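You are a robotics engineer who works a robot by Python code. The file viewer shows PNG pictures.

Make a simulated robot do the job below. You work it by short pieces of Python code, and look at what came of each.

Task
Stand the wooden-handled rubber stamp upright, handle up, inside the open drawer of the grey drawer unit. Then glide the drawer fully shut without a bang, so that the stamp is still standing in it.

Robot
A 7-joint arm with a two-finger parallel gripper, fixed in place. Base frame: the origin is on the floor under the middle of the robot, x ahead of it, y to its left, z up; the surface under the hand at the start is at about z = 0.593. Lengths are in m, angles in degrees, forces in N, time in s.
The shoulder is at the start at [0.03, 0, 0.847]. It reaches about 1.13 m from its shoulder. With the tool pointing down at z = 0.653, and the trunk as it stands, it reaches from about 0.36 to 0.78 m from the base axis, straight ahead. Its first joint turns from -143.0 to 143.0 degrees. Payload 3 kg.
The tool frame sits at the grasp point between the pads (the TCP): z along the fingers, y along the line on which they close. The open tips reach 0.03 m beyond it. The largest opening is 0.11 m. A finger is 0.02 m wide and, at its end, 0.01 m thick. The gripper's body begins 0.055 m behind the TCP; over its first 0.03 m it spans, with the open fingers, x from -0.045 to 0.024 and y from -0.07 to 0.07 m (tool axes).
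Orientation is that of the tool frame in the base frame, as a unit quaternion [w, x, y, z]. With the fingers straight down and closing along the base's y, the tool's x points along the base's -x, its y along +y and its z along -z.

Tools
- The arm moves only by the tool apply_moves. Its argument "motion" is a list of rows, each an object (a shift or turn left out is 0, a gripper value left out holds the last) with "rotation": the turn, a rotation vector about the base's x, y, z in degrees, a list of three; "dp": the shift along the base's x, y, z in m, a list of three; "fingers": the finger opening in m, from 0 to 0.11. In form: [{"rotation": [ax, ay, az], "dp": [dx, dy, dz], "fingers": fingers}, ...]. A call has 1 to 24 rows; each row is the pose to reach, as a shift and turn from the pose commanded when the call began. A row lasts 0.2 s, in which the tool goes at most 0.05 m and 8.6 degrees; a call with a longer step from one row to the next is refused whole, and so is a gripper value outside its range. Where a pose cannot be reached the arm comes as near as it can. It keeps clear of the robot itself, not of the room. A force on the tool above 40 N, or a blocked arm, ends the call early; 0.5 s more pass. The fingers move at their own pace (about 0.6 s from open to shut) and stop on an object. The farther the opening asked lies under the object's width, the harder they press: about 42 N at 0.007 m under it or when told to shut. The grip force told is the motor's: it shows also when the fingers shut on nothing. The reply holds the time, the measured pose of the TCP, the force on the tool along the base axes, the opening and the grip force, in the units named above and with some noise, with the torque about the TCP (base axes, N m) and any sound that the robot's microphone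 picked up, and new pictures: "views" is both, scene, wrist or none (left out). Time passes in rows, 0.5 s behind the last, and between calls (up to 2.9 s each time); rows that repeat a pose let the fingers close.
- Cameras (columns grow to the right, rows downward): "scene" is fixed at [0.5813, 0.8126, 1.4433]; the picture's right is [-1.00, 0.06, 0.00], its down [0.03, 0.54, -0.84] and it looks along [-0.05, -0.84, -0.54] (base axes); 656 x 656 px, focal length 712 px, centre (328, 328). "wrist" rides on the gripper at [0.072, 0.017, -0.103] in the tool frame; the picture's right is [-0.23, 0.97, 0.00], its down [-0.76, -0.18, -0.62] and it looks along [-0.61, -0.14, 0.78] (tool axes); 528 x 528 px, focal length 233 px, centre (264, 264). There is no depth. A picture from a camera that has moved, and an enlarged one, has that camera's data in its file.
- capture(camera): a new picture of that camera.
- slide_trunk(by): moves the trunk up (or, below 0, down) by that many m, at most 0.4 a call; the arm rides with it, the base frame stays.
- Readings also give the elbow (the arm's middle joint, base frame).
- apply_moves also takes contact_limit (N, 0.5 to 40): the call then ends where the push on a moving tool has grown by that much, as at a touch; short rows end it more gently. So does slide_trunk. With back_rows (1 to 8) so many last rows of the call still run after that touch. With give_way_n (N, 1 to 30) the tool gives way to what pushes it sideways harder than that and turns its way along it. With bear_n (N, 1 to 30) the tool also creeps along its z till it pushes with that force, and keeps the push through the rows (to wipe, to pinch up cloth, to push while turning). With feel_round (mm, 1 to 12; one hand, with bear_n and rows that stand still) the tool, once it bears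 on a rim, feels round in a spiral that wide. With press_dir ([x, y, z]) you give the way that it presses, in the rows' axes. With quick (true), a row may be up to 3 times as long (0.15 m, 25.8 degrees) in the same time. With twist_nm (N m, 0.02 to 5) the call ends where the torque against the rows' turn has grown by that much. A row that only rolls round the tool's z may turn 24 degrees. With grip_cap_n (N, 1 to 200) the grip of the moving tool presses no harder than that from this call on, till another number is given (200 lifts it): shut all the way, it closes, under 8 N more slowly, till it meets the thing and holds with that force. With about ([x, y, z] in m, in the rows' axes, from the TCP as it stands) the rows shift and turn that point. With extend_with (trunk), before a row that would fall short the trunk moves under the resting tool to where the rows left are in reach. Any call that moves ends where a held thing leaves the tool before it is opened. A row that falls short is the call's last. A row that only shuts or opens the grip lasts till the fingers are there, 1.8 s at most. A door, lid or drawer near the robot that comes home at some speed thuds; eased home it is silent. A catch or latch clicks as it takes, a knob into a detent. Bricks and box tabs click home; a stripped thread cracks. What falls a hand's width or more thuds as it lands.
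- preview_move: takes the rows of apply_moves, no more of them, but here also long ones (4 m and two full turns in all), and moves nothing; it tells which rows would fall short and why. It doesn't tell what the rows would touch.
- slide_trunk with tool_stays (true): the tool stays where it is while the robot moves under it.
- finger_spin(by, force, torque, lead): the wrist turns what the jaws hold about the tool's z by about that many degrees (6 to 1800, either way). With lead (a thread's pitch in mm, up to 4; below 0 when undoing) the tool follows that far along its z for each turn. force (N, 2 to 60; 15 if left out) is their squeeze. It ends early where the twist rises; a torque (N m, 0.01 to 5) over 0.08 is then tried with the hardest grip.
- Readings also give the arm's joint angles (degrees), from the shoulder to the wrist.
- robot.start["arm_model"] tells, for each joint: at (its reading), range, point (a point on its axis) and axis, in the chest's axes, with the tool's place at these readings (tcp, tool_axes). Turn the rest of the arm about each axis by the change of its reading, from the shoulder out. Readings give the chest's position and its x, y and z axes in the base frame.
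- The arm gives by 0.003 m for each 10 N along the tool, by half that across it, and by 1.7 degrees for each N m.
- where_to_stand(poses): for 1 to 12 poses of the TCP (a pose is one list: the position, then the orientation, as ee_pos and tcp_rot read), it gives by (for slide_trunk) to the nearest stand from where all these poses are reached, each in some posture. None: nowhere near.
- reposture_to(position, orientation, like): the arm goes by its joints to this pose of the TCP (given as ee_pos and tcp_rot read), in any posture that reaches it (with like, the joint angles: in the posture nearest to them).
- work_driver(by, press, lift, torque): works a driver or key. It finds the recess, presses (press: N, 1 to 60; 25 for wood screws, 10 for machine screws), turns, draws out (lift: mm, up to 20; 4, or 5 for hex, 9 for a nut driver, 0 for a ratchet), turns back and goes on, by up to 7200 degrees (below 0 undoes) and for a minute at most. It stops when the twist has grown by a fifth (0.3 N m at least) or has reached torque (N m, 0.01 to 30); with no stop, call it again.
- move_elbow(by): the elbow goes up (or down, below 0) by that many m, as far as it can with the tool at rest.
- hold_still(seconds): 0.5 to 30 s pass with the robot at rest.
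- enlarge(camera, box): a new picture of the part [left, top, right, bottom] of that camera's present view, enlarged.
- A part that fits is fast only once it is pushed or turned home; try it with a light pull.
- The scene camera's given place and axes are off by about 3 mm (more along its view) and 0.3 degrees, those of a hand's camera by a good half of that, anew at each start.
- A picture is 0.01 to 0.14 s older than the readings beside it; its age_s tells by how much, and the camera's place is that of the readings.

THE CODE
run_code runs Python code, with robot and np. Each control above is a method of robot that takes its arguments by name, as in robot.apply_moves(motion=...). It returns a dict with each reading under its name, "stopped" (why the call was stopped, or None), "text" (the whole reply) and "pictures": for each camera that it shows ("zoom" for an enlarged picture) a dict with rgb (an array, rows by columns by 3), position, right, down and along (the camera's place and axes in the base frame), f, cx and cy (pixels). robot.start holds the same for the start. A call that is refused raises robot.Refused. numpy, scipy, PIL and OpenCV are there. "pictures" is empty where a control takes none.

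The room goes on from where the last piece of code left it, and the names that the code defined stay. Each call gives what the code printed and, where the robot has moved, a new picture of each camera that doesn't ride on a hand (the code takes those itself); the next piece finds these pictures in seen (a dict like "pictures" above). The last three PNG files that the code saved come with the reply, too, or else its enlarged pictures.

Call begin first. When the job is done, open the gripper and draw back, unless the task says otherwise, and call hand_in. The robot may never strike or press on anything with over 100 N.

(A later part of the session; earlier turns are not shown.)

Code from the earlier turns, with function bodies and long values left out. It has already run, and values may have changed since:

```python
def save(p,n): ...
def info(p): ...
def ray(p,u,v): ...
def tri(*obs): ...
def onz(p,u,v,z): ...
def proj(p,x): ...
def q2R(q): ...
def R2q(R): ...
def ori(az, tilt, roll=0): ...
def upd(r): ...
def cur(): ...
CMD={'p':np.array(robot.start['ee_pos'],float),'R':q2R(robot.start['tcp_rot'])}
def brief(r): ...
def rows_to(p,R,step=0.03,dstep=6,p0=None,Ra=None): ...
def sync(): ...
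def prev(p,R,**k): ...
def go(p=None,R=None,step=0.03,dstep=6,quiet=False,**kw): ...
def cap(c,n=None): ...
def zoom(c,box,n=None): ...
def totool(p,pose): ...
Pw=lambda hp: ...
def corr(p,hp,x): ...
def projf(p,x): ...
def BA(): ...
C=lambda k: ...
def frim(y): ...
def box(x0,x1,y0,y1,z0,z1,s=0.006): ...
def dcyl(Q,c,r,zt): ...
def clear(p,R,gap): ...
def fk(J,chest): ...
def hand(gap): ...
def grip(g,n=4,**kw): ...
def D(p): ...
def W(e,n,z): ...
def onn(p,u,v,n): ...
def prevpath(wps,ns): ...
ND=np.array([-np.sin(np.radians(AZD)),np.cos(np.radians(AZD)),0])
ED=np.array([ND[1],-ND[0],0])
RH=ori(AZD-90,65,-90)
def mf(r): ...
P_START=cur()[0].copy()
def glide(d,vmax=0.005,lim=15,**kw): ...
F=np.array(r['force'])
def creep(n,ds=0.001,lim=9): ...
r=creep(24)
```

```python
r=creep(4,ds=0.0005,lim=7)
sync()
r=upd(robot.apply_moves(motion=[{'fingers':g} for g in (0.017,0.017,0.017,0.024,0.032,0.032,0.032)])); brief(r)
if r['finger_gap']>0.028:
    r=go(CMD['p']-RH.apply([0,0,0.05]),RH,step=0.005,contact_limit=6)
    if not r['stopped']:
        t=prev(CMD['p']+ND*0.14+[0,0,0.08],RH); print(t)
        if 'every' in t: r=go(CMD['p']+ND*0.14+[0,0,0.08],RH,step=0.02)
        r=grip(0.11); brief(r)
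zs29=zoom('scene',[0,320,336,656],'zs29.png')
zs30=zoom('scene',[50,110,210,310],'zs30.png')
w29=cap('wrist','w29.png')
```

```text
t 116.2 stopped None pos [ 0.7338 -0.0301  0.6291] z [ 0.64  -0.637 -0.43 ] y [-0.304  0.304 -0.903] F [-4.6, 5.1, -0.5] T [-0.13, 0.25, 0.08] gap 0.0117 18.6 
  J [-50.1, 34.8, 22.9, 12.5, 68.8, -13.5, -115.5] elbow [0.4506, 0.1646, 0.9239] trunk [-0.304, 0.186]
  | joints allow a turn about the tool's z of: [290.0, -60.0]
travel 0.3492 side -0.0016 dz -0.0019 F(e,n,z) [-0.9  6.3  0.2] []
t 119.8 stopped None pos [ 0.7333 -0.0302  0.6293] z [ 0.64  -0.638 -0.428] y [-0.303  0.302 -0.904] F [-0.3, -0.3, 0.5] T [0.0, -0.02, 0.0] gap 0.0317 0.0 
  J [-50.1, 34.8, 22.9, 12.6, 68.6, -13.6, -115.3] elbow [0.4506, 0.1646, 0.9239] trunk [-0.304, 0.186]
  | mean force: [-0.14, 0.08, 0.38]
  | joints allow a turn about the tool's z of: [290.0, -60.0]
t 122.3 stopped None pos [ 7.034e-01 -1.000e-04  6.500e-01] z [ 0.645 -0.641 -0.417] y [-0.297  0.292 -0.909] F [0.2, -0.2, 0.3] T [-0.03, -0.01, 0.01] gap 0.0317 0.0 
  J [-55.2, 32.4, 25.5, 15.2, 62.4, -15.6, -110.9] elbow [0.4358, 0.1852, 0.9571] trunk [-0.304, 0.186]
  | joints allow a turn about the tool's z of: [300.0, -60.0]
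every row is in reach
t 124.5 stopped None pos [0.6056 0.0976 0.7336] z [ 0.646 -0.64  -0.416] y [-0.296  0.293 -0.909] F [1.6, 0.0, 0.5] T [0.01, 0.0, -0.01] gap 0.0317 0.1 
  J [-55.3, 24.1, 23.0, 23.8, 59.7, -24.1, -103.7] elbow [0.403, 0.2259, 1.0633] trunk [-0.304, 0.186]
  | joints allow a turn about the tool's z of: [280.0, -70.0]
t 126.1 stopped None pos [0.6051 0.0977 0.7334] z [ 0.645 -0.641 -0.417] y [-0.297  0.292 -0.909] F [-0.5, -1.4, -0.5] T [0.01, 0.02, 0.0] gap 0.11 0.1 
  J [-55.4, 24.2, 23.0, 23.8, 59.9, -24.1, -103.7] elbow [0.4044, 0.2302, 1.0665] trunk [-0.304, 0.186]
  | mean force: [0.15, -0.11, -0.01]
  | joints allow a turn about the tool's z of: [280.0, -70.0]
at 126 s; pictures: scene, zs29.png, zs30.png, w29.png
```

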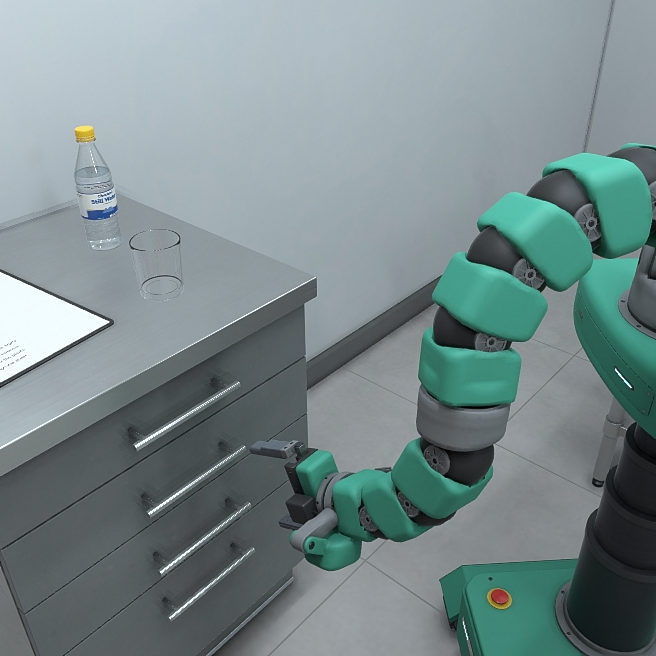

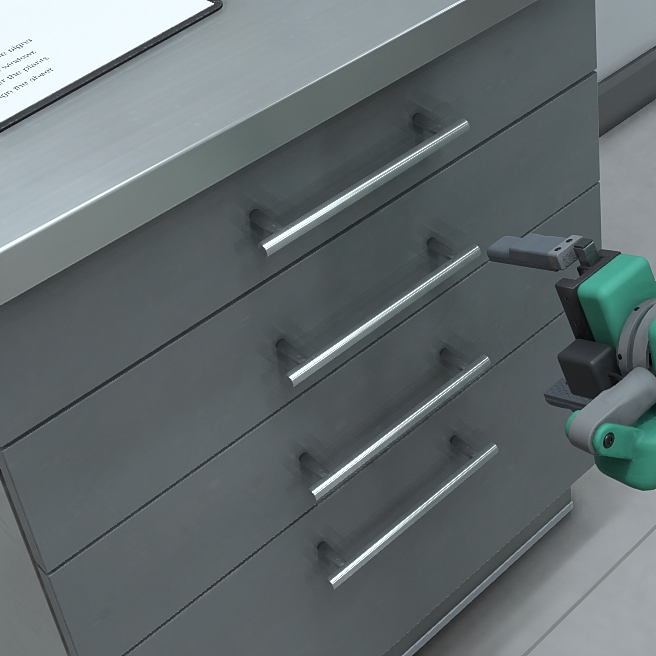

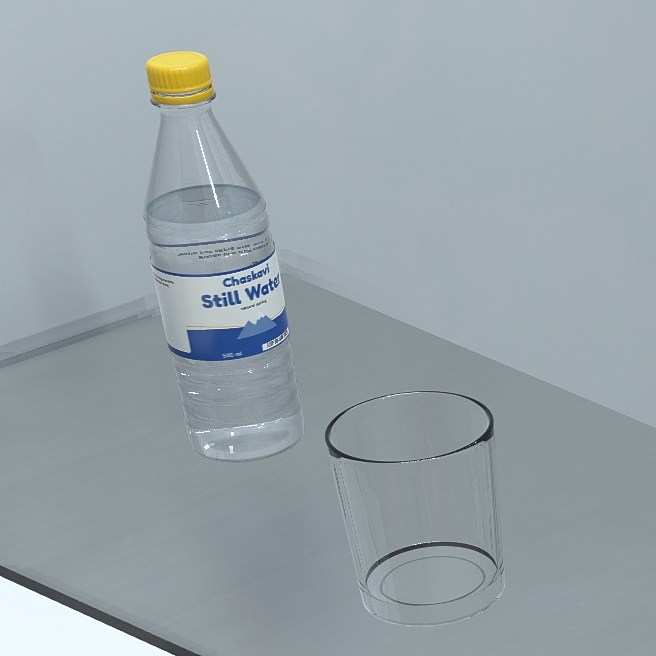

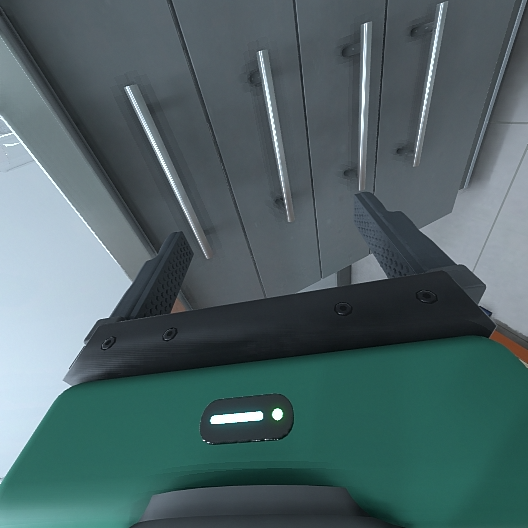

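Request:
hand_in()

```text
Handed in.
```

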